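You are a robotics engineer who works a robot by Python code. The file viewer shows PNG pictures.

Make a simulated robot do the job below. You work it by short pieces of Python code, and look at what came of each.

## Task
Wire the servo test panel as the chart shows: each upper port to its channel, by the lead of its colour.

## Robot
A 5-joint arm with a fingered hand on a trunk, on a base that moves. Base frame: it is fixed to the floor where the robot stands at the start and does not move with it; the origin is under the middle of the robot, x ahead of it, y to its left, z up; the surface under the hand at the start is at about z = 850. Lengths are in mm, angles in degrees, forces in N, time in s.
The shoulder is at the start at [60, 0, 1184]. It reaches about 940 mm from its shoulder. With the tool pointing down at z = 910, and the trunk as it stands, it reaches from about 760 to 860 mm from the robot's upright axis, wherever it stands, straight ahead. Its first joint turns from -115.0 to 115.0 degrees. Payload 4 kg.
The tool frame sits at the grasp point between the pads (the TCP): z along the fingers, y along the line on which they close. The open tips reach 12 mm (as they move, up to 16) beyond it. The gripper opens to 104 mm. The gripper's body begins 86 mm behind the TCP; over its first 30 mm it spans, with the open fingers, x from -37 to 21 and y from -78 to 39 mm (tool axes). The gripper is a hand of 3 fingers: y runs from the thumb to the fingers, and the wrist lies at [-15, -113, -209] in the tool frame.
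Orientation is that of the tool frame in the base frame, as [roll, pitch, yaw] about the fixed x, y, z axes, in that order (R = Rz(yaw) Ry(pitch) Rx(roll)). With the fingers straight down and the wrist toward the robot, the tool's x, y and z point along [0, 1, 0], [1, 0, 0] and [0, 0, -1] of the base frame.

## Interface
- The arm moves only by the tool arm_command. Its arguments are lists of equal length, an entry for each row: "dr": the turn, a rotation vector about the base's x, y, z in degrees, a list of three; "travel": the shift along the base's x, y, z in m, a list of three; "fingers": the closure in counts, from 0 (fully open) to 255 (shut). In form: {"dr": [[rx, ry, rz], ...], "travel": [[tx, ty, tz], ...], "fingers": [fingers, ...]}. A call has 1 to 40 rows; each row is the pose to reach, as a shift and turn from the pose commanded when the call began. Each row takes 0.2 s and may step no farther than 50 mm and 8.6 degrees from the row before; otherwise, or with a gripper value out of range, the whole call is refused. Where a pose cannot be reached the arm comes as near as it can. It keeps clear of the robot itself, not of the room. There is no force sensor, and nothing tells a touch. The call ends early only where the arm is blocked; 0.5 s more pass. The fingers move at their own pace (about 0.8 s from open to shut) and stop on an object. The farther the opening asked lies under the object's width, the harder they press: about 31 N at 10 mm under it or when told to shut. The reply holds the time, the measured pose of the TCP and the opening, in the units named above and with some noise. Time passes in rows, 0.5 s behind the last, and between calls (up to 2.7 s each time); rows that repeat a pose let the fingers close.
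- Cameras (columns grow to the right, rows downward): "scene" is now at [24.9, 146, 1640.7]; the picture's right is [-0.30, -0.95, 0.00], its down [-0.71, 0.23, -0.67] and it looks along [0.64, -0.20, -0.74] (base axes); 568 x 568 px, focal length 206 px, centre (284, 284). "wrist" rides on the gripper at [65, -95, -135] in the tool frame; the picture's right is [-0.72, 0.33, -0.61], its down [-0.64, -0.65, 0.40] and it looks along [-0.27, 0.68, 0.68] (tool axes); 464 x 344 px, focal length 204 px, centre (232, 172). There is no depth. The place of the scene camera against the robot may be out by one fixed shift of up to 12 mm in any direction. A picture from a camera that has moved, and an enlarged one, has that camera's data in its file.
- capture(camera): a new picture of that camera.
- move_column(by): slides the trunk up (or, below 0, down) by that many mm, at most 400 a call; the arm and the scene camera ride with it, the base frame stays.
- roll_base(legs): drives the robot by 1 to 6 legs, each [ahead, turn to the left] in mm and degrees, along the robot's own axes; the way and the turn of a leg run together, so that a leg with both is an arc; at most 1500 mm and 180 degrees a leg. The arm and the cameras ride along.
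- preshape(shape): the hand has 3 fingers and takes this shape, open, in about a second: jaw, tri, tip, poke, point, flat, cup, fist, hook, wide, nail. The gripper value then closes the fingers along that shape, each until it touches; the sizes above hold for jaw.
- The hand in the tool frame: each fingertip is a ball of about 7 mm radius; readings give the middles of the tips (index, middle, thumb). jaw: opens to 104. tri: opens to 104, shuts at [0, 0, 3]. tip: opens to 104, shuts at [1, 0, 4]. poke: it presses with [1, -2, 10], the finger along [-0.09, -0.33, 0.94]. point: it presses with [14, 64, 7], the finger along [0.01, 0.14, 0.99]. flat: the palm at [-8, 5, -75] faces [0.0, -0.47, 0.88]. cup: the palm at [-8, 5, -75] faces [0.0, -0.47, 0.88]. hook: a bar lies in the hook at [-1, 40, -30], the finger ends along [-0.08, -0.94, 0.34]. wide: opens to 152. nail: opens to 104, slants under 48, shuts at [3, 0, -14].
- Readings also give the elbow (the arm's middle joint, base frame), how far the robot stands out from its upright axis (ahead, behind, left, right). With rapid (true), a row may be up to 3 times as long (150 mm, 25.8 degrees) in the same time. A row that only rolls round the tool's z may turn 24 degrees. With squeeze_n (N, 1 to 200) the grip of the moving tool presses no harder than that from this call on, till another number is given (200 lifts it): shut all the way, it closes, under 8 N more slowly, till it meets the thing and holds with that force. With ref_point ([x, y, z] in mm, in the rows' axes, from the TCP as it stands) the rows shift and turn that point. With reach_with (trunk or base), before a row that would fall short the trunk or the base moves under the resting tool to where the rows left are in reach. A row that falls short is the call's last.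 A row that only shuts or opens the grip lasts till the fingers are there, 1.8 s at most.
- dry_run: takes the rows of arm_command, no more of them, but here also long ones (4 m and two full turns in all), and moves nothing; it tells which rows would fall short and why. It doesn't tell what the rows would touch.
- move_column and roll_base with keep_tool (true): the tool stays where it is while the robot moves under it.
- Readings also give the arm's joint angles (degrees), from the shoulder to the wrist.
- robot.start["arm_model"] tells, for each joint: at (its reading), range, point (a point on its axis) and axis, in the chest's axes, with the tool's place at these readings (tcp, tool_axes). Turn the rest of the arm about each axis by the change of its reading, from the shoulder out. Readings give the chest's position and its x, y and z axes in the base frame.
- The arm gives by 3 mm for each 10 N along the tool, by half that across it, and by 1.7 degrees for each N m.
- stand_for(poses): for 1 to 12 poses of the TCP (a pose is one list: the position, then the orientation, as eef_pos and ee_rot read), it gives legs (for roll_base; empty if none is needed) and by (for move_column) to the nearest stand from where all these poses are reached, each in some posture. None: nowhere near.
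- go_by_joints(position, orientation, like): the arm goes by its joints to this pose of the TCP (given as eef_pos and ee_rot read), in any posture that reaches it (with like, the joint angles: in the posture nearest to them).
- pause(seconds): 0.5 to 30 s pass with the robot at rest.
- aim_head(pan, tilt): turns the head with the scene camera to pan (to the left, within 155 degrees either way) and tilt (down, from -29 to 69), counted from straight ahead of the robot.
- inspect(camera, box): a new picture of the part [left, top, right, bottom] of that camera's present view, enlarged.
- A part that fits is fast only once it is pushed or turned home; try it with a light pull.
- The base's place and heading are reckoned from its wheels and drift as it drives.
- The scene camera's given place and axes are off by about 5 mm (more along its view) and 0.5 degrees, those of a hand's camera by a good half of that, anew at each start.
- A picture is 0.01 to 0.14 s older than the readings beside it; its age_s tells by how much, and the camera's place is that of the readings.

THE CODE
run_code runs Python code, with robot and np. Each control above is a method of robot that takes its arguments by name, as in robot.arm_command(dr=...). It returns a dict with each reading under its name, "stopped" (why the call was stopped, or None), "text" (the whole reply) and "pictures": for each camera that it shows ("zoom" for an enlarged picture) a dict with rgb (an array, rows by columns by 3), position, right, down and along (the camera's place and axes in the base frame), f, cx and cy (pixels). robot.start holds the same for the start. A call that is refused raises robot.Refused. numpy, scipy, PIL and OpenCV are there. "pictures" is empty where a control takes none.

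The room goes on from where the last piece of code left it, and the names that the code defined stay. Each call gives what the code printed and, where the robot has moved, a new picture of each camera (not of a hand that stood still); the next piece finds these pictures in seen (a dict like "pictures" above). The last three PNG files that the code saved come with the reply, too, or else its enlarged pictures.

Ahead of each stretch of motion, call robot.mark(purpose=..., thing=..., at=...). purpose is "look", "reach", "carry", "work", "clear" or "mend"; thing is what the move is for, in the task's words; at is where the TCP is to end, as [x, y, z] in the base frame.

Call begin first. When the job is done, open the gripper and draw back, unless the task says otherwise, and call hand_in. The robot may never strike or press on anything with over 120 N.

Request:
begin()

```text
The code runs in /workdir/runs/start0.
t: 0.0
eef_pos: [389.6, -201.0, 1201.0]
ee_rot: [-179.9, -0.4, 55.9]
opening: 103.7
shape: jaw
fingertips: [[5.4, 57.9, 2.5], [-11.2, 58.8, 4.3], [0.2, -58.2, 2.8]]
joint angles: [33.4, -17.8, 0.0, 131.2, 0.0, 29.6, 0.8]
elbow: [-0.1, 37.1, 1517.5]
trunk travel left (down, up): [-697.0, 293.0]
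robot x, y, heading: [-0.6, 2.0, -0.2]
stands out: [453.0, 286.0, 326.0, 326.0]
chest position: [-0.4, 0.3, 1183.7]
chest axes: [[1.0, 0.0, 0.0], [0.0, 1.0, -0.0001], [0.0, 0.0001, 1.0]]
head pan, tilt: [-17.6, 48.1]
at 0 s; pictures: scene, wrist
```

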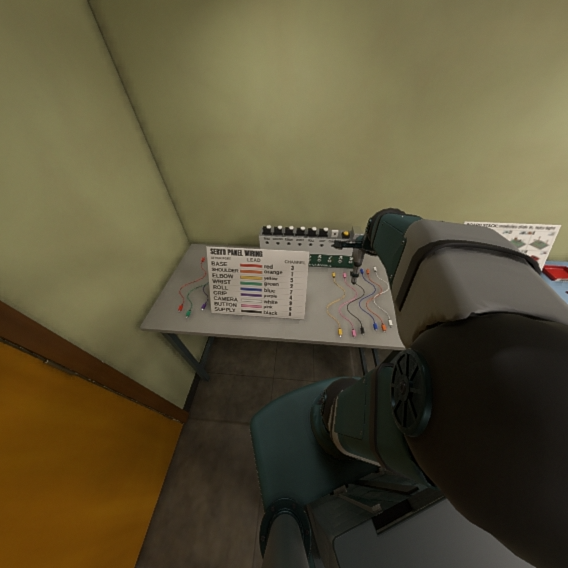

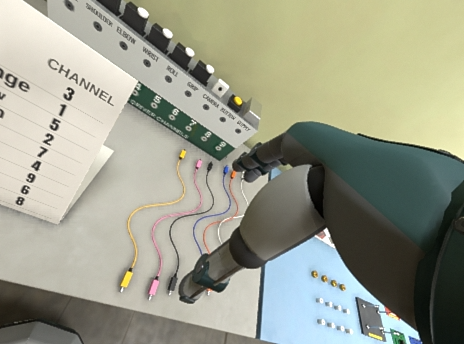

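```python
print(robot.start.keys())
for k,v in robot.start.items():
    if k not in('pictures',): print(k, v)
r=robot.inspect(camera='scene',box=[195,235,315,325])
print({k:v for k,v in r['pictures']['zoom'].items() if k!='rgb'}, r['pictures']['zoom']['rgb'].shape)
r2=robot.inspect(camera='scene',box=[250,210,370,290])
r3=robot.inspect(camera='scene',box=[310,250,410,350])
```

```text
dict_keys(['stopped', 'text', 't', 'eef_pos', 'ee_rot', 'opening', 'shape', 'fingertips', 'joint angles', 'elbow', 'trunk travel left (down, up)', 'robot x, y, heading', 'stands out', 'chest position', 'chest axes', 'head pan, tilt', 'pictures', 'arm_model'])
stopped None
text t: 0.0
eef_pos: [389.6, -201.0, 1201.0]
ee_rot: [-179.9, -0.4, 55.9]
opening: 103.7
shape: jaw
fingertips: [[5.4, 57.9, 2.5], [-11.2, 58.8, 4.3], [0.2, -58.2, 2.8]]
joint angles: [33.4, -17.8, 0.0, 131.2, 0.0, 29.6, 0.8]
elbow: [-0.1, 37.1, 1517.5]
trunk travel left (down, up): [-697.0, 293.0]
robot x, y, heading: [-0.6, 2.0, -0.2]
stands out: [453.0, 286.0, 326.0, 326.0]
chest position: [-0.4, 0.3, 1183.7]
chest axes: [[1.0, 0.0, 0.0], [0.0, 1.0, -0.0001], [0.0, 0.0001, 1.0]]
head pan, tilt: [-17.6, 48.1]
t 0.0
eef_pos [389.6, -201.0, 1201.0]
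ee_rot [-179.9, -0.4, 55.9]
opening 103.7
shape jaw
fingertips [[5.4, 57.9, 2.5], [-11.2, 58.8, 4.3], [0.2, -58.2, 2.8]]
joint angles [33.4, -17.8, 0.0, 131.2, 0.0, 29.6, 0.8]
elbow [-0.1, 37.1, 1517.5]
trunk travel left (down, up) [-697.0, 293.0]
robot x, y, heading [-0.6, 2.0, -0.2]
stands out [453.0, 286.0, 326.0, 326.0]
chest position [-0.4, 0.3, 1183.7]
chest axes [[1.0, 0.0, 0.0], [0.0, 1.0, -0.0001], [0.0, 0.0001, 1.0]]
head pan, tilt [-17.6, 48.1]
arm_model {'at': [33.44, -17.76, 0.0, 131.24, 0.0, 29.6, 0.76], 'range': [[-112.0, 112.0], [-18.0, 155.0], [0.0, 0.0], [2.0, 147.0], [0.0, 0.0], [-115.0, 115.0], [-172.0, 172.0]], 'point': [[60.0, -0.1, -99.9], [60.0, -0.1, 0.1], [34.1, 17.0, 97.0], [3.3, 37.4, 334.7], [102.6, -28.2, 323.7], [287.2, -150.1, 227.6], [322.2, -173.3, 171.7]], 'axis': [[0.0, 0.0001, -1.0], [0.5511, 0.8344, 0.0], [0.0, 0.0, 0.0], [0.5511, 0.8344, 0.0], [0.0, 0.0, 0.0], [0.5511, 0.8344, 0.0], [0.5012, -0.331, -0.7996]], 'slides': [False, False, False, False, False, False, False], 'tcp': [390.3, -199.6, 18.4], 'tool_axes': [[0.5599, 0.8285, 0.008], [0.8285, -0.5599, -0.0016], [0.0032, 0.0075, -1.0]]}
{'position': array([  24.9,  146. , 1640.7]), 'right': array([-3.031e-01, -9.530e-01,  1.000e-04]), 'down': array([-0.7093,  0.2255, -0.6679]), 'along': array([ 0.6365, -0.2024, -0.7442]), 'f': 976.6, 'cx': 421.3, 'cy': 302.9, 'age_s': 0.03} (568, 568, 3)
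at 0 s; pictures: 002_zoom.png, 003_zoom.png, 004_zoom.png
```

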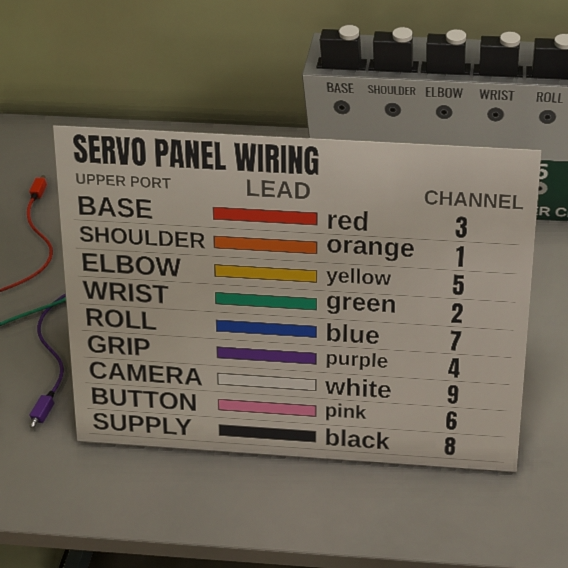

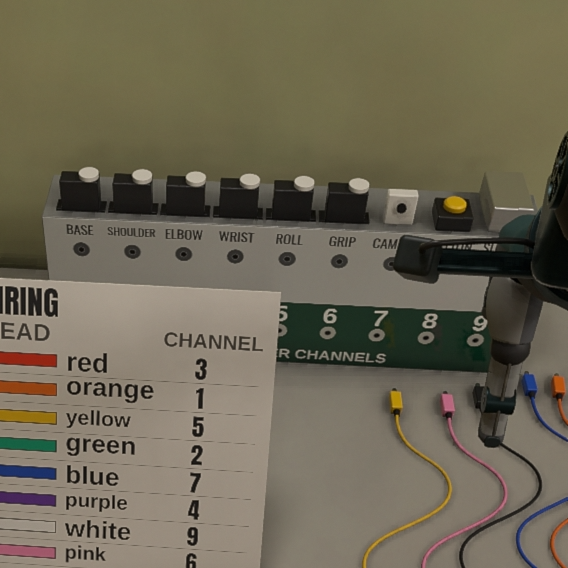

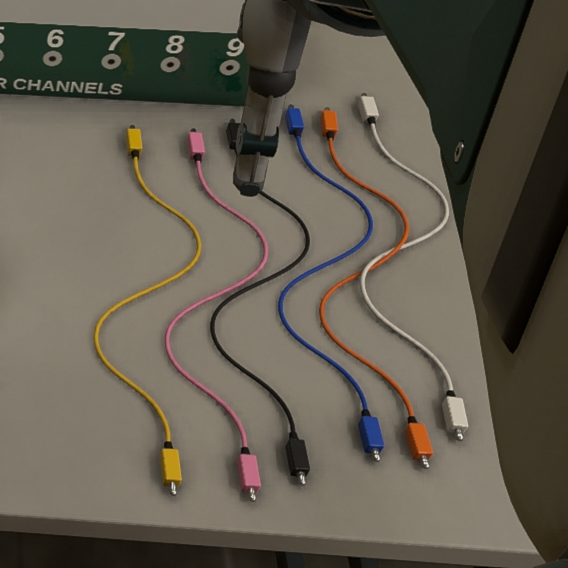

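```python
r=robot.inspect(camera='scene',box=[150,235,240,325])
r=robot.inspect(camera='wrist',box=[100,0,280,180])
r=robot.inspect(camera='wrist',box=[100,140,280,320])
for c in ('scene','wrist'):
    print({k:v for k,v in robot.start['pictures'][c].items() if k!='rgb'})
import os; print(os.getcwd(), os.listdir('.'))
```

```text
{'position': array([  24.9,  146. , 1640.7]), 'right': array([-3.031e-01, -9.530e-01,  1.000e-04]), 'down': array([-0.7093,  0.2255, -0.6679]), 'along': array([ 0.6365, -0.2024, -0.7442]), 'f': 206.3, 'cx': 284.0, 'cy': 284.0, 'age_s': 0.03}
{'position': array([ 347.4,  -93.6, 1338.2]), 'right': array([-0.1339, -0.7835,  0.6068]), 'down': array([-0.8983, -0.1627, -0.4083]), 'along': array([ 0.4185, -0.5998, -0.682 ]), 'f': 204.1, 'cx': 232.0, 'cy': 172.0, 'age_s': 0.035}
/workdir/runs/start0 ['now.json', '.link', '.new', '.mark', '.shown', 'printed.txt', 'pics']
at 0 s; pictures: 005_zoom.png, 006_zoom.png, 007_zoom.png
```

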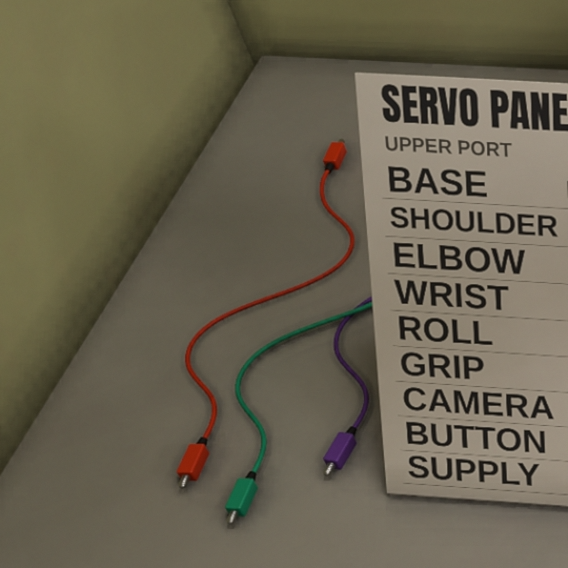

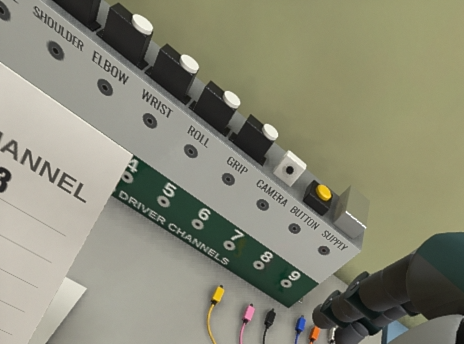

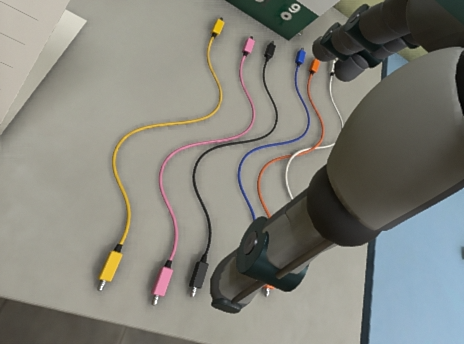

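```python
import cv2
from PIL import Image
from scipy.spatial.transform import Rotation as Rot
np.set_printoptions(precision=1,suppress=True,linewidth=150)
def ray(p,u,v):
    d=np.array(p['along'])+np.array(p['right'])*(u-p['cx'])/p['f']+np.array(p['down'])*(v-p['cy'])/p['f']
    return np.array(p['position'],float), d/np.linalg.norm(d)
def onz(p,u,v,z):
    o,d=ray(p,u,v); return o+d*(z-o[2])/d[2]
def onplane(p,u,v,p0,n):
    o,d=ray(p,u,v); return o+d*np.dot(np.array(p0)-o,n)/np.dot(d,n)
def proj(p,X):
    d=np.array(X)-p['position']; z=d@p['along']
    return np.array([p['cx']+p['f']*(d@p['right'])/z, p['cy']+p['f']*(d@p['down'])/z]).T
def tri(rays):
    A=np.zeros((3,3));b=np.zeros(3)
    for o,d in rays:
        M=np.eye(3)-np.outer(d,d);A+=M;b+=M@o
    X=np.linalg.solve(A,b)
    return X,[round(float(np.linalg.norm(np.cross(X-o,d))),1) for o,d in rays]
def zoom(cam,box):
    return robot.inspect(camera=cam,box=[float(b) for b in box])['pictures']['zoom']
S1=zoom('scene',[250,210,370,290]); W1=zoom('wrist',[100,0,280,180]); S2=zoom('scene',[310,250,410,350]); W2=zoom('wrist',[100,140,280,320])
pairs={'shoulder':((132,252),(56,50)),'elbow':((183,254),(105,87)),'wrist':((235,256),(149,121)),'roll':((287,259),(190,151)),'grip':((339,261),(228,179)),
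'c6':((328,333),(197,225)),'c7':((377,335),(229,245)),'c8':((425,337),(259,265)),'c9':((475,340),(286,283)),'ybtn':((455,204),(324,192)),'yplug':((396,402),(218,294)),'pplug':((448,404),(248,312))}
for k,(a,b) in pairs.items():
    print(k,*tri([ray(S1,*a),ray(W1,*b)]))
for k,(a,b) in {'y2':((171,466),(111,266)),'p2':((250,470),(163,281)),'k2':((297,458),(199,274))}.items():
    print(k,*tri([ray(S2,*a),ray(W2,*b)]))
S0=robot.start['pictures']['scene']
for uv in [(141,329),(403,348),(191,243),(211,313),(304,319)]: print(uv,onz(S0,*uv,850))
```

```text
shoulder [ 840.   -80.7 1002.6] [2.3, 2.3]
elbow [ 820.5 -131.4 1001.8] [2.8, 2.8]
wrist [ 796.6 -181.3 1003.9] [3.6, 3.6]
roll [ 775.  -231.4 1004.8] [3.2, 3.2]
grip [ 763.1 -286.7  997.8] [3.3, 3.3]
c6 [ 722.  -266.1  937.7] [3.1, 3.1]
c7 [ 680.  -298.5  963.8] [1.7, 1.7]
c8 [ 635.2 -322.6  994. ] [0.7, 0.7]
c9 [ 644.4 -389.4  962.7] [1.7, 1.7]
ybtn [ 796.3 -439.9 1018.8] [1.8, 1.8]
yplug [ 642.3 -313.1  898.3] [0.4, 0.4]
pplug [ 620.3 -359.7  902.1] [1.6, 1.6]
y2 [ 353.5 -199.8  880.5] [0.1, 0.1]
p2 [ 332.6 -250.1  883. ] [0.8, 0.8]
k2 [ 333.2 -291.1  876.8] [0.7, 0.7]
(141, 329) [639.6 596.8 850. ]
(403, 348) [ 225.7 -421.   850. ]
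(191, 243) [1206.9  381.8  850. ]
(211, 313) [632.5 303.1 850. ]
(304, 319) [473.8 -90.5 850. ]
at 0 s; pictures: 009_zoom.png, 010_zoom.png, 011_zoom.png
```

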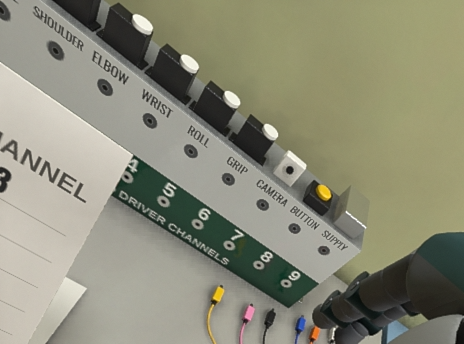

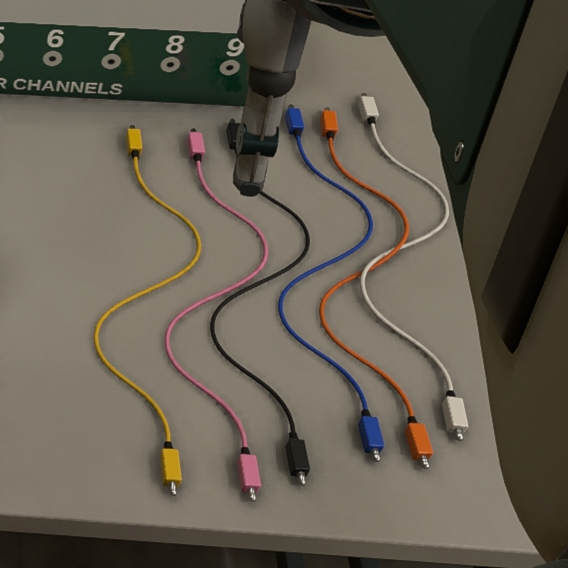

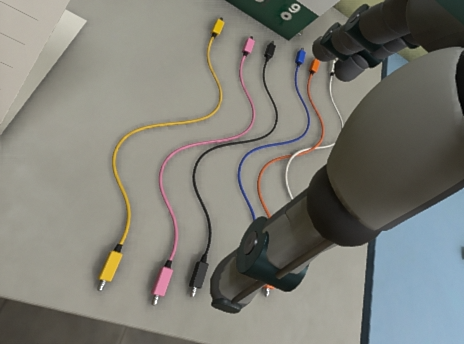

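```python
A=zoom('wrist',[110,255,187,312])
B=zoom('wrist',[170,240,247,312])
C=zoom('scene',[330,315,378,345])
for p in (A,B,C): print(p['f'],p['cx'],p['cy'])
```

```text
1229.9 735.2 -499.9
975.1 344.3 -324.9
2441.4 -544.3 -260.3
at 0 s; pictures: 012_zoom.png, 013_zoom.png, 014_zoom.png
```

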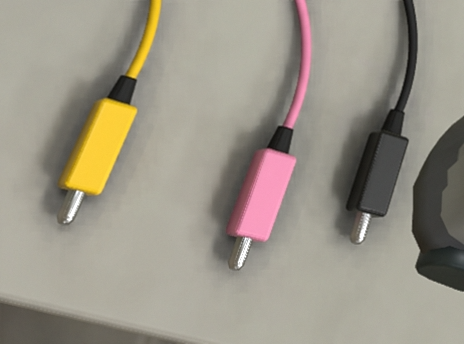

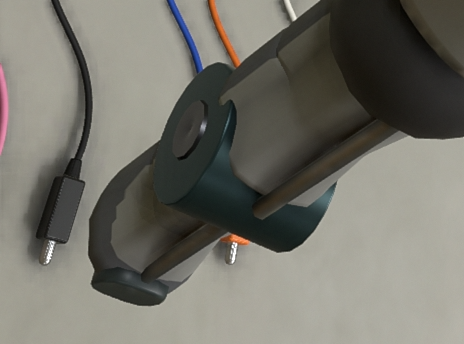

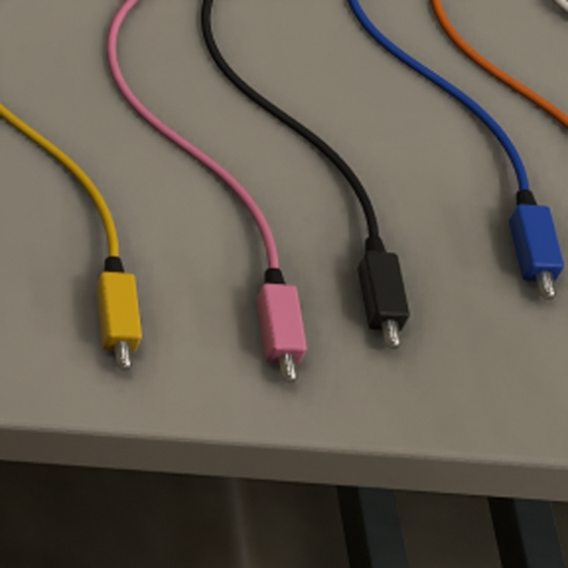

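```python
for z in (850,864):
    print('z',z)
    P=[onz(A,*uv,z) for uv in [(104,98),(138,107),(101,195),(65,188)]]
    print(np.array(P),[np.linalg.norm(P[i]-P[(i+1)%4]).round(1) for i in range(4)])
    P=[onz(C,*uv,z) for uv in [(102,273),(136,273),(141,339),(106,339)]]
    print(np.array(P),[np.linalg.norm(P[i]-P[(i+1)%4]).round(1) for i in range(4)])
print('pin',onz(A,77,194,857),onz(A,62,224,857),onz(A,128,77,857))
print('pinC',onz(C,122,347,857),onz(C,125,368,857),onz(C,114,257,857))
e1=onz(S2,0,516,850);e2=onz(S2,540,547,850);print(e1,e2)
E=zoom('scene',[135,285,235,385]); F=zoom('scene',[235,340,435,540]); G=zoom('scene',[400,200,568,368])
```

```text
z 850
[[ 368.1 -207.   850. ]
 [ 364.1 -217.8  850. ]
 [ 339.4 -208.2  850. ]
 [ 343.1 -197.4  850. ]] [np.float64(11.5), np.float64(26.4), np.float64(11.4), np.float64(26.8)]
[[ 381.4 -214.2  850. ]
 [ 377.7 -226.   850. ]
 [ 353.4 -214.9  850. ]
 [ 357.2 -203.1  850. ]] [np.float64(12.4), np.float64(26.6), np.float64(12.5), np.float64(26.6)]
z 864
[[ 367.5 -203.7  864. ]
 [ 363.6 -214.2  864. ]
 [ 339.7 -204.9  864. ]
 [ 343.2 -194.4  864. ]] [np.float64(11.2), np.float64(25.7), np.float64(11.1), np.float64(26.0)]
[[ 375.1 -207.8  864. ]
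 [ 371.4 -219.4  864. ]
 [ 347.6 -208.6  864. ]
 [ 351.3 -196.9  864. ]] [np.float64(12.2), np.float64(26.2), np.float64(12.3), np.float64(26.2)]
pin [ 340.9 -199.5  857. ] [ 333.2 -195.9  857. ] [ 373.3 -212.3  857. ]
pinC [ 349.8 -203.9  857. ] [ 342.2 -201.   857. ] [ 382.8 -218.2  857. ]
[368.1 -75.8 850. ] [ 229.2 -433.8  850. ]
at 0 s; pictures: 015_zoom.png, 016_zoom.png, 017_zoom.png
```

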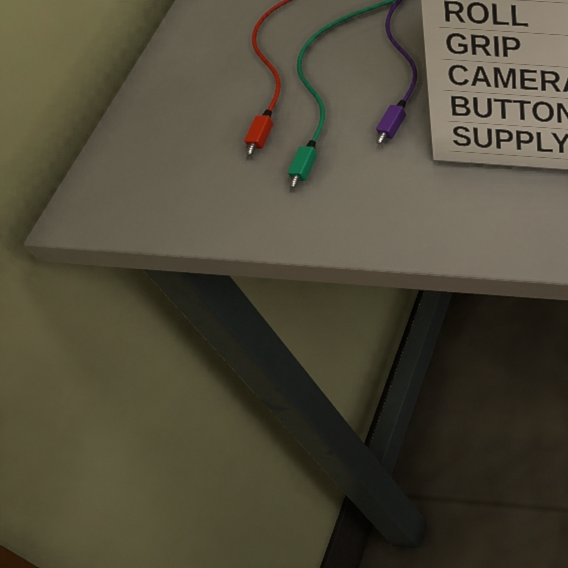

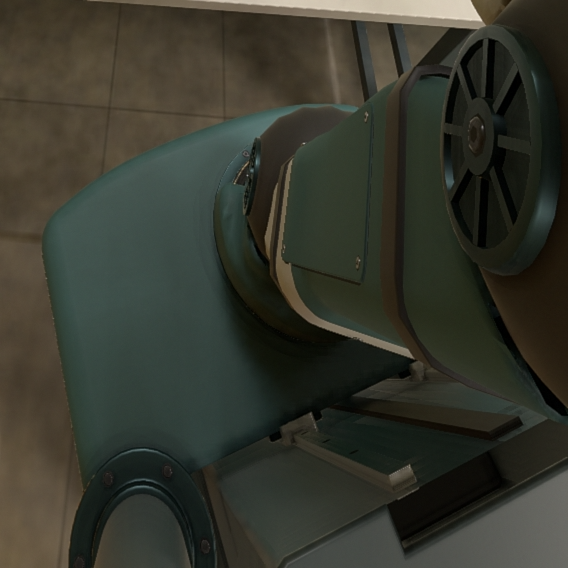

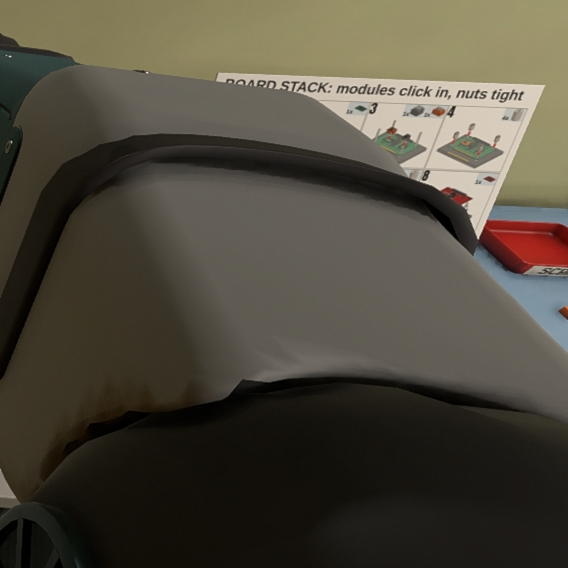

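```python
Ch=zoom('scene',[195,235,315,325]); Lf=zoom('scene',[150,235,240,325])
ang=np.radians(-21.7); Vv=np.array([np.cos(ang),np.sin(ang),0]); Uv=np.array([-np.sin(ang),np.cos(ang),0]); Zv=np.array([0,0,1.])
def T(X): X=np.array(X); return np.array([X@Vv,X@Uv,X@Zv]).T
def B_(v,u,z): return v*Vv+u*Uv+z*Zv
print('edge',T(onz(E,24,244,850)),T(onz(E,568,286,850)),T(e1),T(e2))
print('back left',T(onz(Lf,259,56,850)))
print('leg foot',T(onz(E,405,540,0)))
print('chart bottom',T(onz(Ch,77,440,850)),T(onz(Ch,517,471,850)))
for z in (1000,1050,1100,1150): print('chart top',z,T(onz(Ch,54,126,z)),T(onz(Ch,541,151,z)))
print('panel bottom',T(onz(S2,0,94,850)),T(onz(S2,245,106,850)))
vp=T(onz(S2,245,106,850))[0]
for nm,uvs in (('U',[(81,249),(132,252),(183,254),(235,256),(287,259),(339,261),(391,264)]),('L',[(280,330),(328,333),(377,335),(425,337),(475,340)]),('top',[(43,216),(55,175),(507,185)])):
    for uv in uvs: print(nm,T(onplane(S1,*uv,Vv*vp,Vv)))
for k,uv in dict(yf=(135,141),pf=(197,144),kf=(233,135),bf=(295,120),of=(330,122),wf=(369,107),yn=(171,466),pn=(250,470),kn=(297,456),bn=(371,434),on=(420,441),wn=(456,414)).items(): print(k,T(onz(S2,*uv,858)))
for k,uv in dict(rf=(335,156),rn=(193,461),gn=(241,496),vn=(340,450)).items(): print(k,T(onz(Lf,*uv,858)))
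print('shelf',[onz(F,*uv,1084) for uv in [(43,240),(80,490),(170,145),(320,104)]])
# wrist view
print('wrist: panel bottom',T(onz(W1,290,307,850)),T(onz(W1,112,193,850)))
for k,uv in dict(yf=(218,27),pf=(249,46),yn=(111,266)).items(): print(k,T(onz(W2,*uv,858)))
W0=robot.start['pictures']['wrist']
print('chart corner',T(onz(W0,60,223,850)),T(onz(W0,113,151,850)), tri([ray(W0,138,80),ray(Ch,541,151)]),T(tri([ray(W0,138,80),ray(Ch,541,151)])[0]))
print('tbl right',T(onz(W0,262,265,850)),T(onz(W0,256,338,850)))
```

```text
edge [378.  801.3 850. ] [372.7 380.3 850. ] [370.   65.7 850. ] [ 373.4 -318.3  850. ]
back left [971.4 797.4 850. ]
leg foot [426.1 764.2   0. ]
chart bottom [475.9 514.3 850. ] [471.1  90.1 850. ]
chart top 1000 [ 764.9  589.  1000. ] [ 760.   78. 1000.]
chart top 1050 [ 702.8  554.3 1050. ] [ 698.3   83.3 1050. ]
chart top 1100 [ 640.7  519.7 1100. ] [ 636.6   88.5 1100. ]
chart top 1150 [ 578.6  485.  1150. ] [ 574.9   93.7 1150. ]
panel bottom [817.6  59.8 850. ] [ 817.4 -177.4  850. ]
U [ 817.4  291.  1001.1]
U [ 817.4  236.1 1000.1]
U [ 817.4  181.4 1000.4]
U [ 817.4  125.9 1000.7]
U [817.4  70.6 999.8]
U [ 817.4   15.7 1000.1]
U [817.4 -39.2 999.2]
L [817.4  69.  899.9]
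L [817.4  14.5 898.8]
L [817.4 -40.8 899.3]
L [817.4 -94.6 899.6]
L [ 817.4 -150.7  898.7]
top [ 817.4  328.5 1041.3]
top [ 817.4  311.9 1091.1]
top [ 817.4 -134.  1100.1]
yf [753.8 -64.4 858. ]
pf [ 754.  -121.7  858. ]
kf [ 768.3 -156.9  858. ]
bf [ 792.8 -218.6  858. ]
of [ 792.4 -251.3  858. ]
wf [ 815.9 -292.8  858. ]
yn [415.1 -60.7 858. ]
pn [ 415.9 -118.7  858. ]
kn [ 430.1 -155.5  858. ]
bn [ 453.  -214.8  858. ]
on [ 449.6 -250.4  858. ]
wn [ 475.4 -283.8  858. ]
rf [822.6 667.8 858. ]
rn [487.3 660.1 858. ]
gn [460.  613.5 858. ]
vn [504.5 556.1 858. ]
shelf [array([ 119.3,  196. , 1084. ]), array([ -19.6,  199.9, 1084. ]), array([ 153.8,   76.8, 1084. ]), array([ 144.7,  -64.8, 1084. ])]
wrist: panel bottom [ 810.6 -191.5  850. ] [813.3 136.  850. ]
yf [744.1 -62.8 858. ]
pf [ 743.  -120.3  858. ]
yn [404.5 -59.8 858. ]
chart corner [462.1  91.2 850. ] [649.2  90.8 850. ] (array([ 597. , -140.2, 1121.7]), [2.1, 2.1]) [ 606.6   90.5 1121.7]
tbl right [ 534.2 -420.5  850. ] [ 357.5 -417.9  850. ]
at 0 s; pictures: 018_zoom.png, 019_zoom.png
```

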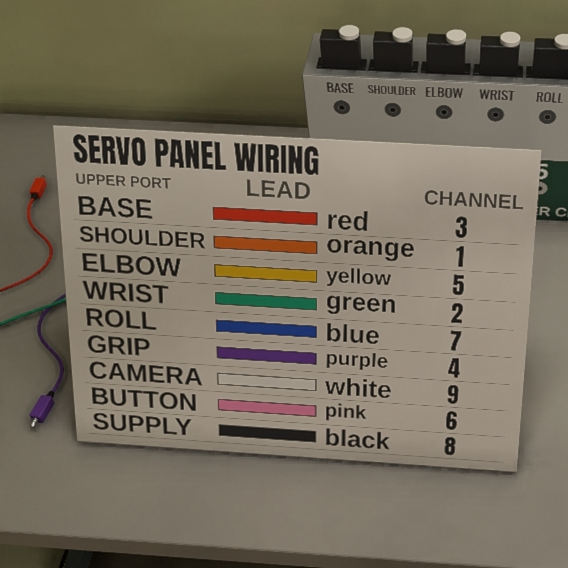

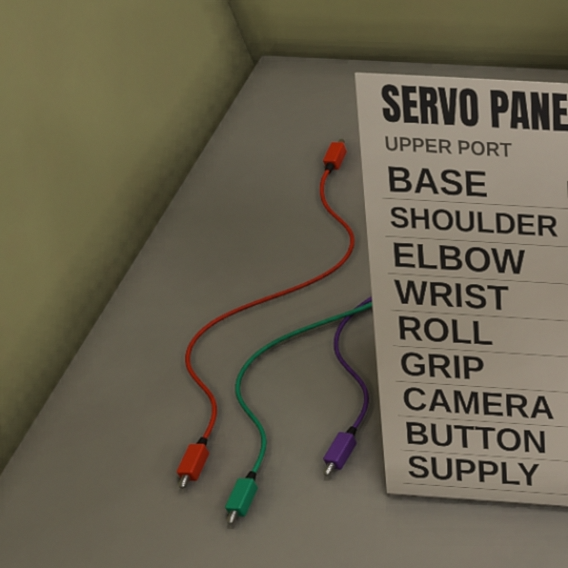

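```python
H=zoom('scene',[325,195,425,295])
print(proj(H,[389.6,-201,1201]),proj(H,[287.2,-150.1,1411.3]),proj(H,[347.4,-93.6,1338.2]),proj(H,[322.2,-173.3,1355.4]))
H2=zoom('scene',[200,380,388,568])
W3=zoom('wrist',[200,120,400,320])
```

```text
[176.8 425. ] [364.4 211.9] [ 86.6 307.9] [305.4 273.4]
at 0 s; pictures: 020_zoom.png, 021_zoom.png, 022_zoom.png
```

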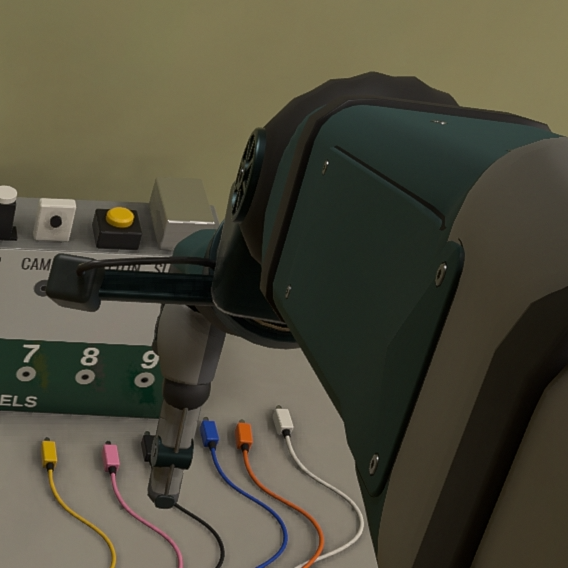

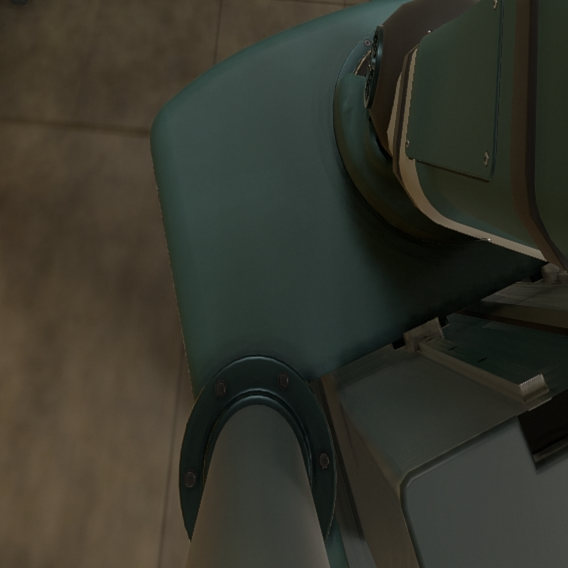

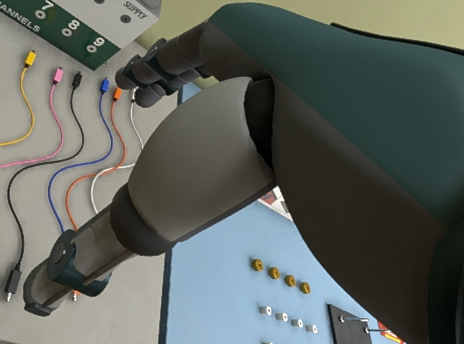

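```python
robot.mark(purpose="look",thing="floor and table on the right",at=[389.6,-201,1201])
r=robot.aim_head(pan=-100,tilt=35)
print(r['text']); print(r['pictures'].keys())
```

```text
t: 2.0
eef_pos: [389.6, -201.0, 1201.0]
ee_rot: [-179.9, -0.5, 56.1]
opening: 103.7
shape: jaw
fingertips: [[5.4, 57.9, 2.5], [-11.2, 58.8, 4.3], [0.2, -58.2, 2.8]]
joint angles: [33.4, -17.8, 0.0, 131.2, 0.0, 29.6, 0.8]
elbow: [-0.1, 37.1, 1517.5]
trunk travel left (down, up): [-697.0, 293.0]
robot x, y, heading: [-0.6, 2.0, -0.2]
stands out: [453.0, 286.0, 326.0, 326.0]
chest position: [-0.4, 0.3, 1183.7]
chest axes: [[1.0, 0.0, 0.0], [0.0, 1.0, -0.0001], [0.0, 0.0001, 1.0]]
head pan, tilt: [-100.0, 35.0]
dict_keys([])
at 2 s; pictures: scene, wrist
```

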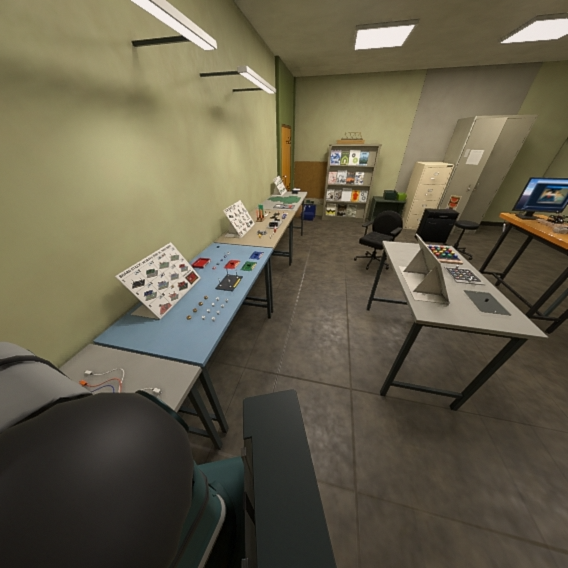

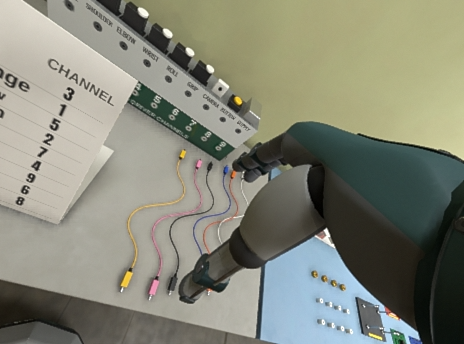

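```python
Sx=seen['scene']; print({k:v for k,v in Sx.items() if k!='rgb'})
for k,uv,z in [('blue edge',(203,364),850),('blue edge2',(272,248),850),('grey edge',(178,411),850),('leg1',(220,447),0),('leg2',(226,431),0),('other tbl',(415,320),850),('other2',(548,337),850),('oleg',(384,394),0),('oleg2',(453,408),0),('o3',(382,241),850),('blue chart',(115,277),1100),('blue chart b',(160,318),850),('nut',(189,318),850)]:
    print(k,T(onz(Sx,*uv,z)))
Z1=zoom('scene',[150,350,270,470])
AM=robot.start['arm_model']
JI=[0,1,3,5,6]
q0=np.array([AM['at'][i] for i in JI]); PT=np.array([AM['point'][i] for i in JI]); AX=np.array([AM['axis'][i] for i in JI]); AX/=np.linalg.norm(AX,axis=1)[:,None]
QR=np.array([AM['range'][i] for i in JI])
R0=np.array(AM['tool_axes']).T; uu,_,vt=np.linalg.svd(R0); R0=uu@vt; P0=np.array(AM['tcp'])
def fk_chest(q,full=False):
    R=np.eye(3); t=np.zeros(3); pts=[]
    for i in range(5):
        pts.append(R@PT[i]+t)
        Ri=Rot.from_rotvec(AX[i]*np.radians(q[i]-q0[i])).as_matrix()
        t=t+R@(PT[i]-Ri@PT[i]); R=R@Ri
    if full: return R@P0+t,R@R0,np.array(pts)
    return R@P0+t,R@R0
p,R,pts=fk_chest([0,0,0,0,0],True); print(p,R.round(3),pts,sep='\n')
print('a in tool',(R0.T@AX[4]).round(4), 'wrist in tool',R0.T@(PT[3]-P0))
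```

```text
{'position': array([ -77.5,   73.7, 1662.5]), 'right': array([-1. ,  0.2,  0. ]), 'down': array([ 0.1,  0.6, -0.8]), 'along': array([-0.1, -0.8, -0.6]), 'f': 206.3, 'cx': 284.0, 'cy': 284.0, 'age_s': 0.021}
blue edge [ 361.3 -419.9  850. ]
blue edge2 [  359.  -1634.6   850. ]
grey edge [ 351.1 -225.4  850. ]
leg1 [ 415.3 -361.9    0. ]
leg2 [ 415.6 -455.    -0. ]
other tbl [-639.1 -903.7  850. ]
other2 [-1256.7  -909.7   850. ]
oleg [-709.3 -947.8   -0. ]
oleg2 [-1200.6  -942.5     0. ]
o3 [ -653.7 -2005.9   850. ]
blue chart [ 902. -635. 1100.]
blue chart b [ 743.6 -633.7  850. ]
nut [ 585.8 -666.3  850. ]
[ 95.2  15.  929.5]
[[ 0.  -0.8  0.6]
 [ 1.   0.  -0. ]
 [-0.   0.6  0.8]]
[[ 60.   -0.1 -99.9]
 [ 60.   -0.1   0.1]
 [ 97.3  -0.1 339.5]
 [ 60.   -0.1 694.2]
 [ 60.   -0.1 764.1]]
a in tool [-0.   0.6  0.8] wrist in tool [ -15.  -113.5 -209.1]
at 2 s; pictures: 025_zoom.png
```

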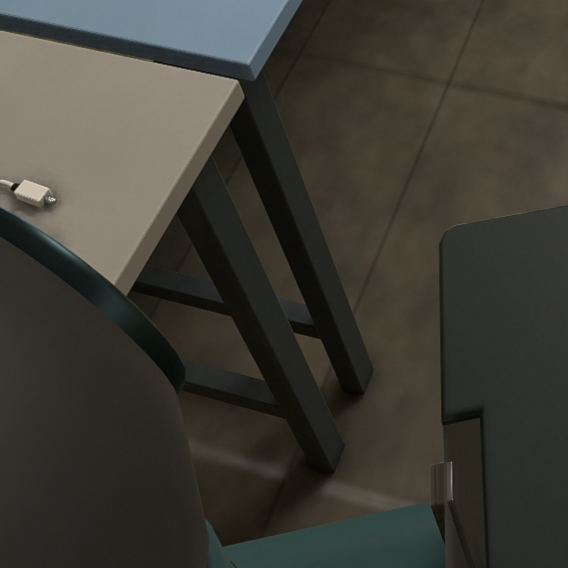

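```python
Wb=zoom('wrist',[0,254,120,344]); Wc=zoom('wrist',[30,120,170,240])
for z in (150,250,350):
    print(z,[onz(W0,*uv,z) for uv in [(0,327),(36,319),(62,325),(90,343)]])
Wd=zoom('wrist',[165,140,242,197])
```

```text
150 [array([268.6,  24.6, 150. ]), array([271.2, -66.6, 150. ]), array([ 233.3, -148.6,  150. ]), array([ 149.4, -250.5,  150. ])]
250 [array([275.3,  14.6, 250. ]), array([277.7, -68.9, 250. ]), array([ 242.9, -144. ,  250. ]), array([ 166.1, -237.3,  250. ])]
350 [array([281.9,   4.7, 350. ]), array([284.1, -71.1, 350. ]), array([ 252.5, -139.4,  350. ]), array([ 182.8, -224.1,  350. ])]
at 2 s; pictures: 026_zoom.png, 027_zoom.png, 028_zoom.png
```

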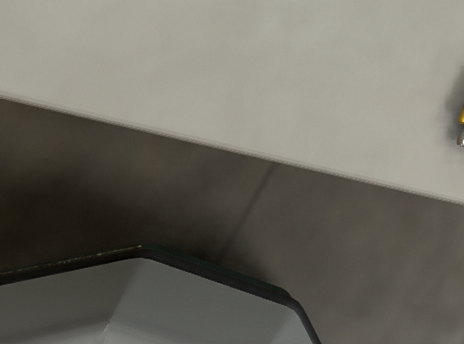

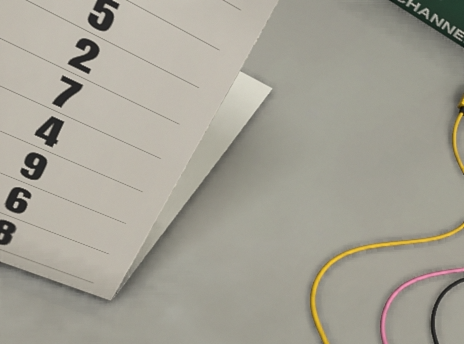

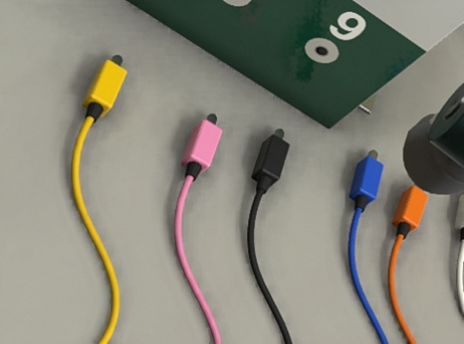

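```python
lib = r'''
import numpy as np, cv2
from scipy.spatial.transform import Rotation as Rot
from scipy.optimize import least_squares, brentq
D=np.radians
def Rz(a): return Rot.from_euler('z',a,degrees=True).as_matrix()
def Ry(a): return Rot.from_euler('y',a,degrees=True).as_matrix()
def unit(v): v=np.array(v,float); return v/np.linalg.norm(v)
WT=np.array([-15,-113.5,-209.1]); AT=unit([0,0.6018,0.7987])
RZERO=np.array([[0,-AT[2],AT[1]],[1,0,0],[0,AT[1],AT[2]]])
UA=np.array([37.3,0,339.4]); FA=np.array([-37.3,0,354.7]); LU=np.linalg.norm(UA); LF=np.linalg.norm(FA)
aU=np.degrees(np.arctan2(37.3,339.4)); aF=np.degrees(np.arctan2(-37.3,354.7))
QLO=np.array([-112,-18,2,-115,-172.]); QHI=np.array([112,155,147,115,172.])
# stand = (v,u,heading,chest z) in the planning (table) frame
def shoulder(st): return np.array([st[0],st[1],st[3]])+Rz(st[2])@np.array([60,0,0.])
def fk(q,st,full=False):
    S=shoulder(st); R1=Rz(st[2]-q[0]); E=S+R1@Ry(q[1])@UA; W=E+R1@Ry(q[1]+q[2])@FA
    R=R1@Ry(q[1]+q[2]+q[3])@Rz(q[4])@RZERO; P=W-R@WT
    return (P,R,S,E,W) if full else (P,R)
def wrap(a): return (a+180)%360-180
def ik(P,R,st):
    S=shoulder(st); W=P+R@WT; d=W-S; az=np.degrees(np.arctan2(d[1],d[0])); r=np.hypot(d[0],d[1]); L=np.linalg.norm(d)
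    c=(L*L-LU*LU-LF*LF)/(2*LU*LF); b=np.degrees(np.arccos(np.clip(c,-1,1)))
    q4=b+aU-aF
    q2=np.degrees(np.arctan2(r,d[2]))-np.degrees(np.arctan2(LF*np.sin(D(b)),LU+LF*np.cos(D(b))))-aU
    a=Rz(-az)@R@AT; off=np.degrees(np.arcsin(a[1])); pit=np.degrees(np.arctan2(a[0],a[2]))%360
    M=(Rz(az)@Ry(pit)).T@R@RZERO.T; q7=np.degrees(np.arctan2(M[1,0]-M[0,1],M[0,0]+M[1,1]))
    return np.array([wrap(st[2]-az),q2,q4,wrap(pit-q2-q4),q7]),off,L
def offplane(P,R,st): return ik(P,R,st)[1]
def graspR(pyaw,theta,psi,sgn):
    # sgn=-1: pin toward tool -x, +1: toward +x; psi>0: fingers lower than thumb
    p=np.array([np.cos(D(pyaw)),np.sin(D(pyaw)),0]); dn=np.array([0,0,-1.]); s=np.cross(dn,p)*sgn
    y=np.cos(D(psi))*s+np.sin(D(psi))*dn; z=np.cos(D(theta))*(-np.sin(D(psi))*s+np.cos(D(psi))*dn)+np.sin(D(theta))*p
    return np.array([np.cross(y,z),y,z]).T
def pick_pose(G,pyaw,theta,psi,sgn,st,g=np.array([0,0,3.])):
    f=lambda m: offplane(G-graspR(pyaw+m,theta,psi,sgn)@g,graspR(pyaw+m,theta,psi,sgn),st)
    m=brentq(f,-60,60); R=graspR(pyaw+m,theta,psi,sgn); return G-R@g,R,m
def align(d,p):
    c=np.cross(d,p); n=np.linalg.norm(c)
    return np.eye(3) if n<1e-9 else Rot.from_rotvec(c/n*np.arctan2(n,d@p)).as_matrix()
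def hold_pose(X,p,g,d,st):
    # tool point g at X, tool direction d along p, hand axis pointing down; the roll about p is solved
    p=unit(p); d=unit(d); e1=unit(AT-(AT@d)*d); dn=np.array([0,0,-1.]); f1=unit(dn-(dn@p)*p)
    Rb=np.array([p,f1,np.cross(p,f1)]).T@np.array([d,e1,np.cross(d,e1)])
    Rr=lambda r: Rot.from_rotvec(p*D(r)).as_matrix()@Rb
    r=brentq(lambda r: offplane(X-Rr(r)@g,Rr(r),st),-80,80); R=Rr(r); return X-R@g,R
def pin_t(theta,sgn): return np.array([sgn*np.cos(D(theta)),0,np.sin(D(theta))])
HAND=[((68,-102,-142),22,'cam'),((40,-105,-145),14,'cam'),((15,-105,-148),16,'cam'),((-15,-71,-153),45,'flange'),((-10,-45,-115),32,'palm'),((-8,-20,-100),29,'palm'),((-8,10,-92),27,'palm'),((-4,22,-72),24,'knuckle'),((0,-35,-70),20,'thumb'),((0,-28,-35),11,'thumb'),((5,32,-38),10,'finger'),((-12,32,-38),10,'finger')]
def spheres(q,st):
    P,R,S,E,W=fk(q,st,True); o=[(P+R@np.array(c,float),r,n) for c,r,n in HAND]
    o+=[(W+(E-W)*t,50+12*t,'fore') for t in np.linspace(0,1,9)]+[(E+(S-E)*t,65,'upper') for t in (.25,.5,.75)]
    return o
def dbox(c,lo,hi): return np.linalg.norm(np.maximum(0,np.maximum(np.array(lo)-c,c-np.array(hi))))
CH=dict(v0=463,v1=626,z1=1110,u0=88,u1=517)
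def dchart(c):
    a=np.array([CH['v0'],850.]); b=np.array([CH['v1'],CH['z1']]); e=np.array([CH['v1']+5,850.]); x=np.array([c[0],c[2]])
    def ds(a,b): t=np.clip((x-a)@(b-a)/((b-a)@(b-a)),0,1); return np.linalg.norm(x-a-t*(b-a))
    ins=(x[0]<CH['v1']) and (x[1]-850)<(x[0]-a[0])*(b[1]-850)/(b[0]-a[0])
    d2=0 if ins else min(ds(a,b),ds(b,e))
    return np.hypot(d2,max(0,CH['u0']-c[1],c[1]-CH['u1']))
PV=[812.]
OBS={'chart':dchart,'panel':lambda c:dbox(c,(PV[0],-190,800),(900,331,1042)),'servos':lambda c:dbox(c,(PV[0]+8,-185,1000),(890,325,1090)),
 'table':lambda c:dbox(c,(355,-1640,815),(990,805,850)),'wall':lambda c:min(820-c[1],985-c[0]),'bchart':lambda c:dbox(c,(740,-1070,800),(930,-625,1110))}
def clear(q,st):
    out={}
    for c,r,n in spheres(q,st):
        for k,f in OBS.items():
            d=f(c)-r
            if k not in out or d<out[k][0]: out[k]=(round(float(d)),n)
    return out
def brief(cl,th=60): return {k:v for k,v in cl.items() if v[0]<th}
def margin(q): return float(min((q-QLO).min(),(QHI-q).min()))
'''
open('lib.py','w').write(lib); exec(lib)
st0=(0,0,0,1183.7); print(fk(q0,st0),ik(*fk(q0,st0),st0))
far=dict(y=(748,-62),p=(748,-120),k=(762,-156),b=(787,-216),w=(810,-288))
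for k,(v,u) in far.items():
  for th in (35,45):
    for du in (560,620,680):
        st=(44,u-du,90,1120)
        P,R,m=pick_pose(np.array([v,u,857.]),0,th,8,-1,st); q,o,L=ik(P,R,st)
        if L<700: print(k,th,du,'mis',round(m,1),q,round(L),brief(clear(q,st)))
```

```text
(array([ 390.3, -199.6, 1202.1]), array([[ 0.6,  0.8,  0. ],
       [ 0.8, -0.6,  0. ],
       [ 0. , -0. , -1. ]])) (array([ 33.4, -17.8, 131.2,  29.6,   0.8]), np.float64(5.4916298664482576e-15), np.float64(354.73670888321146))
at 2 s; pictures: none, as the robot has not moved
```

```python
def legclear(st): return min(np.hypot(st[0]-415,st[1]-u) for u in (-362,-455,764))-25-326
for k,(v,u) in far.items():
  for th in (35,45):
   for vr,h in ((44,90),(150,60),(200,45)):
    best=None
    for ur in range(-1000,-400,10):
        st=(vr,ur,h,1130)
        if legclear(st)<15: continue
        P,R,m=pick_pose(np.array([v,u,857.]),0,th,8,-1,st); q,o,L=ik(P,R,st)
        if L<688 and (best is None or abs(m)<abs(best[0])): best=(m,ur,q,L,brief(clear(q,st),40))
    if best: print(k,th,vr,h,'mis %.1f'%best[0],*best[1:3],round(best[3]),best[4])
print()
for k,(v,u) in far.items():
  for th in (30,40):
    for st in ((200,300,0,1300),(200,400,0,1300),(200,400,-30,1200)):
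        P,R,m=pick_pose(np.array([v,u,857.]),0,th,8,1,st); q,o,L=ik(P,R,st)
        if L<690: print('mirror',k,th,st,'mis %.1f'%m,q,round(L),brief(clear(q,st),40))
```

```text
y 35 44 90 mis -15.5 -540 [ 57.7  78.7  34.7  23.6 -56.4] 685 {'table': (23, 'finger')}
y 45 44 90 mis -7.6 -580 [ 55.1  79.8  36.2  14.  -66.1] 683 {'table': (18, 'finger')}
y 45 150 60 mis 5.8 -710 [ 11.7  74.5  46.9   8.6 -66.1] 667 {'table': (18, 'finger')}
y 45 200 45 mis 11.8 -760 [ -9.3  75.8  44.3   9.9 -66.1] 671 {'table': (18, 'finger')}
p 35 44 90 mis -15.4 -600 [ 57.6  79.1  33.8  24.1 -56.4] 686 {'table': (23, 'finger')}
p 35 150 60 mis -0.2 -760 [ 12.4  78.2  35.7  23.2 -56.4] 684 {'table': (23, 'finger')}
p 35 200 45 mis 3.6 -760 [ -6.4  68.4  55.5  13.1 -56.4] 649 {'table': (23, 'finger')}
p 45 44 90 mis -7.4 -640 [ 54.9  80.2  35.4  14.5 -66.1] 684 {'table': (18, 'finger')}
p 45 150 60 mis 3.0 -710 [ 14.5  65.9  64.8  -0.7 -66.1] 626 {'table': (18, 'finger')}
p 45 200 45 mis 9.3 -760 [ -6.8  65.9  64.7  -0.6 -66.1] 626 {'table': (18, 'finger')}
k 35 44 90 mis -17.4 -610 [ 59.7  78.8  34.5  23.7 -56.4] 685 {'table': (23, 'finger')}
k 35 150 60 mis -1.7 -780 [ 13.9  77.6  36.8  22.6 -56.4] 682 {'table': (23, 'finger')}
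k 35 200 45 mis 1.1 -760 [ -3.9  64.9  62.8   9.4 -56.4] 631 {'table': (23, 'finger')}
k 45 44 90 mis -8.9 -660 [ 56.4  81.6  32.6  15.9 -66.1] 687 {'table': (18, 'finger')}
k 45 150 60 mis 0.4 -710 [ 17.2  63.6  69.7  -3.2 -66.1] 612 {'table': (18, 'finger')}
k 45 200 45 mis 6.8 -760 [ -4.3  63.   70.8  -3.8 -66.1] 609 {'table': (18, 'finger')}
b 35 44 90 mis -21.4 -620 [ 63.6  78.7  34.7  23.6 -56.4] 685 {'panel': (14, 'finger'), 'table': (23, 'finger')}
b 35 150 60 mis -3.9 -820 [ 16.1  79.5  33.2  24.4 -56.4] 687 {'panel': (26, 'finger'), 'table': (23, 'finger')}
b 35 200 45 mis 0.2 -830 [ -3.   69.9  52.4  14.7 -56.4] 656 {'panel': (29, 'finger'), 'table': (23, 'finger')}
b 45 44 90 mis -12.7 -670 [ 60.2  80.2  35.3  14.5 -66.1] 684 {'panel': (27, 'finger'), 'table': (18, 'finger')}
b 45 150 60 mis 0.2 -790 [ 17.3  69.3  57.7   3.1 -66.1] 644 {'panel': (36, 'finger'), 'table': (18, 'finger')}
b 45 200 45 mis 2.3 -760 [  0.2  59.4  78.6  -8.  -66.1] 585 {'panel': (37, 'finger'), 'table': (18, 'finger')}
w 35 44 90 mis -25.3 -640 [ 67.6  79.1  33.8  24.1 -56.4] 686 {'panel': (35, 'knuckle'), 'table': (23, 'finger')}
w 35 150 60 mis -6.7 -860 [ 18.9  78.   36.2  22.9 -56.4] 683 {'table': (23, 'finger')}
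w 35 200 45 mis -0.1 -920 [ -2.7  78.5  35.   23.5 -56.4] 684 {'table': (23, 'finger')}
w 45 44 90 mis -15.9 -700 [ 63.4  81.   33.6  15.3 -66.1] 686 {'table': (18, 'finger')}
w 45 150 60 mis 0.0 -880 [ 17.5  76.3  43.1  10.5 -66.1] 673 {'table': (18, 'finger')}
w 45 200 45 mis -0.2 -810 [  2.7  59.8  77.8  -7.6 -66.1] 587 {'table': (18, 'finger')}

mirror y 30 (200, 300, 0, 1300) mis 11.2 [ 40.2  70.4  94.  -24.2  50.7] 528 {'chart': (25, 'fore'), 'table': (22, 'finger')}
mirror y 30 (200, 400, 0, 1300) mis 4.7 [ 46.7  75.5  78.3 -13.6  50.7] 585 {'chart': (0, 'fore'), 'table': (22, 'finger')}
mirror y 30 (200, 400, -30, 1200) mis 7.0 [ 14.4  59.4  92.  -11.1  50.7] 536 {'chart': (6, 'fore'), 'table': (22, 'finger')}
mirror y 40 (200, 300, 0, 1300) mis 4.5 [ 40.3  72.6  96.7 -35.8  61.5] 517 {'chart': (12, 'fore'), 'table': (16, 'finger')}
mirror y 40 (200, 400, 0, 1300) mis -2.0 [ 46.8  76.8  82.1 -25.2  61.5] 573 {'chart': (-12, 'fore'), 'table': (16, 'finger')}
mirror y 40 (200, 400, -30, 1200) mis 0.3 [ 14.5  60.4  96.4 -23.2  61.5] 518 {'chart': (-6, 'fore'), 'table': (16, 'finger')}
mirror p 30 (200, 300, 0, 1300) mis 7.3 [ 44.1  73.   85.6 -18.3  50.7] 560 {'table': (22, 'finger')}
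mirror p 30 (200, 400, 0, 1300) mis 1.5 [49.9 80.2 66.  -6.  50.7] 623 {'chart': (33, 'fore'), 'table': (22, 'finger')}
mirror p 30 (200, 400, -30, 1200) mis 3.6 [17.8 63.6 81.7 -5.  50.7] 574 {'table': (22, 'finger')}
mirror p 40 (200, 300, 0, 1300) mis 0.6 [ 44.2  74.7  88.8 -29.9  61.5] 548 {'table': (16, 'finger')}
mirror p 40 (200, 400, 0, 1300) mis -5.2 [ 50.   80.7  70.8 -17.9  61.5] 609 {'chart': (21, 'fore'), 'table': (16, 'finger')}
mirror p 40 (200, 400, -30, 1200) mis -3.1 [ 17.9  64.   86.8 -17.2  61.5] 556 {'chart': (28, 'fore'), 'table': (16, 'finger')}
mirror k 30 (200, 300, 0, 1300) mis 5.9 [ 45.5  76.1  76.6 -12.5  50.7] 591 {'table': (22, 'finger')}
mirror k 30 (200, 400, 0, 1300) mis 0.5 [50.8 85.9 52.4  2.  50.7] 656 {'table': (22, 'finger')}
mirror k 30 (200, 400, -30, 1200) mis 2.5 [18.9 68.2 71.1  1.  50.7] 608 {'table': (22, 'finger')}
mirror k 40 (200, 300, 0, 1300) mis -0.7 [ 45.6  77.3  80.5 -24.2  61.5] 578 {'table': (16, 'finger')}
mirror k 40 (200, 400, 0, 1300) mis -6.1 [ 51.   85.4  58.8 -10.6  61.5] 641 {'chart': (34, 'fore'), 'table': (16, 'finger')}
mirror k 40 (200, 400, -30, 1200) mis -4.1 [ 19.   67.9  77.1 -11.4  61.5] 589 {'table': (16, 'finger')}
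mirror b 30 (200, 300, 0, 1300) mis 4.0 [47.4 83.8 57.2 -0.8 50.7] 645 {'panel': (22, 'cam'), 'servos': (30, 'cam'), 'table': (22, 'finger')}
mirror b 30 (200, 400, -30, 1200) mis 1.0 [20.4 79.5 46.4 14.3 50.7] 667 {'panel': (18, 'cam'), 'servos': (26, 'cam'), 'table': (22, 'finger')}
mirror b 40 (200, 300, 0, 1300) mis -2.6 [ 47.5  83.7  63.  -13.1  61.5] 631 {'panel': (37, 'thumb'), 'table': (16, 'finger')}
mirror b 40 (200, 400, -30, 1200) mis -5.6 [20.5 77.1 56.1  0.5 61.5] 648 {'panel': (36, 'thumb'), 'table': (16, 'finger')}
at 2 s; pictures: none, as the robot has not moved
```

```python
for uv in [(335,472),(346,448),(306,467),(362,394),(374,371)]: print(T(onz(Z1,*uv,0)))
print(T(onz(Z1,243,85,850)),T(onz(Z1,113,290,850)),T(onz(Z1,252,66,850)))
robot.mark(purpose="reach",thing="yellow lead's plug",at=list(B_(748,-62,857)))
r=robot.preshape(shape='tip'); print(r['text'])
r=robot.aim_head(pan=-55,tilt=48)
```

```text
[ 403.8 -349.5    0. ]
[ 401. -378.    0.]
[ 445.7 -346.5    0. ]
[ 406.7 -443.3    0. ]
[ 401.7 -474.2    0. ]
[ 358.4 -400.9  850. ] [ 365.3 -221.6  850. ] [ 360.4 -420.5  850. ]
t: 2.9
eef_pos: [389.6, -201.0, 1201.0]
ee_rot: [-179.9, -0.5, 55.9]
opening: 97.9
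shape: tip
fingertips: [[-0.4, 57.7, 1.3], [-8.5, -2.8, -42.4], [0.2, -58.2, 2.8]]
joint angles: [33.4, -17.8, 0.0, 131.2, 0.0, 29.6, 0.8]
elbow: [-0.1, 37.1, 1517.5]
trunk travel left (down, up): [-697.0, 293.0]
robot x, y, heading: [-0.6, 2.0, -0.2]
stands out: [449.0, 286.0, 326.0, 326.0]
chest position: [-0.4, 0.3, 1183.7]
chest axes: [[1.0, 0.0, 0.0], [0.0, 1.0, -0.0001], [0.0, 0.0001, 1.0]]
head pan, tilt: [-100.0, 35.0]
at 5 s; pictures: scene, wrist
```

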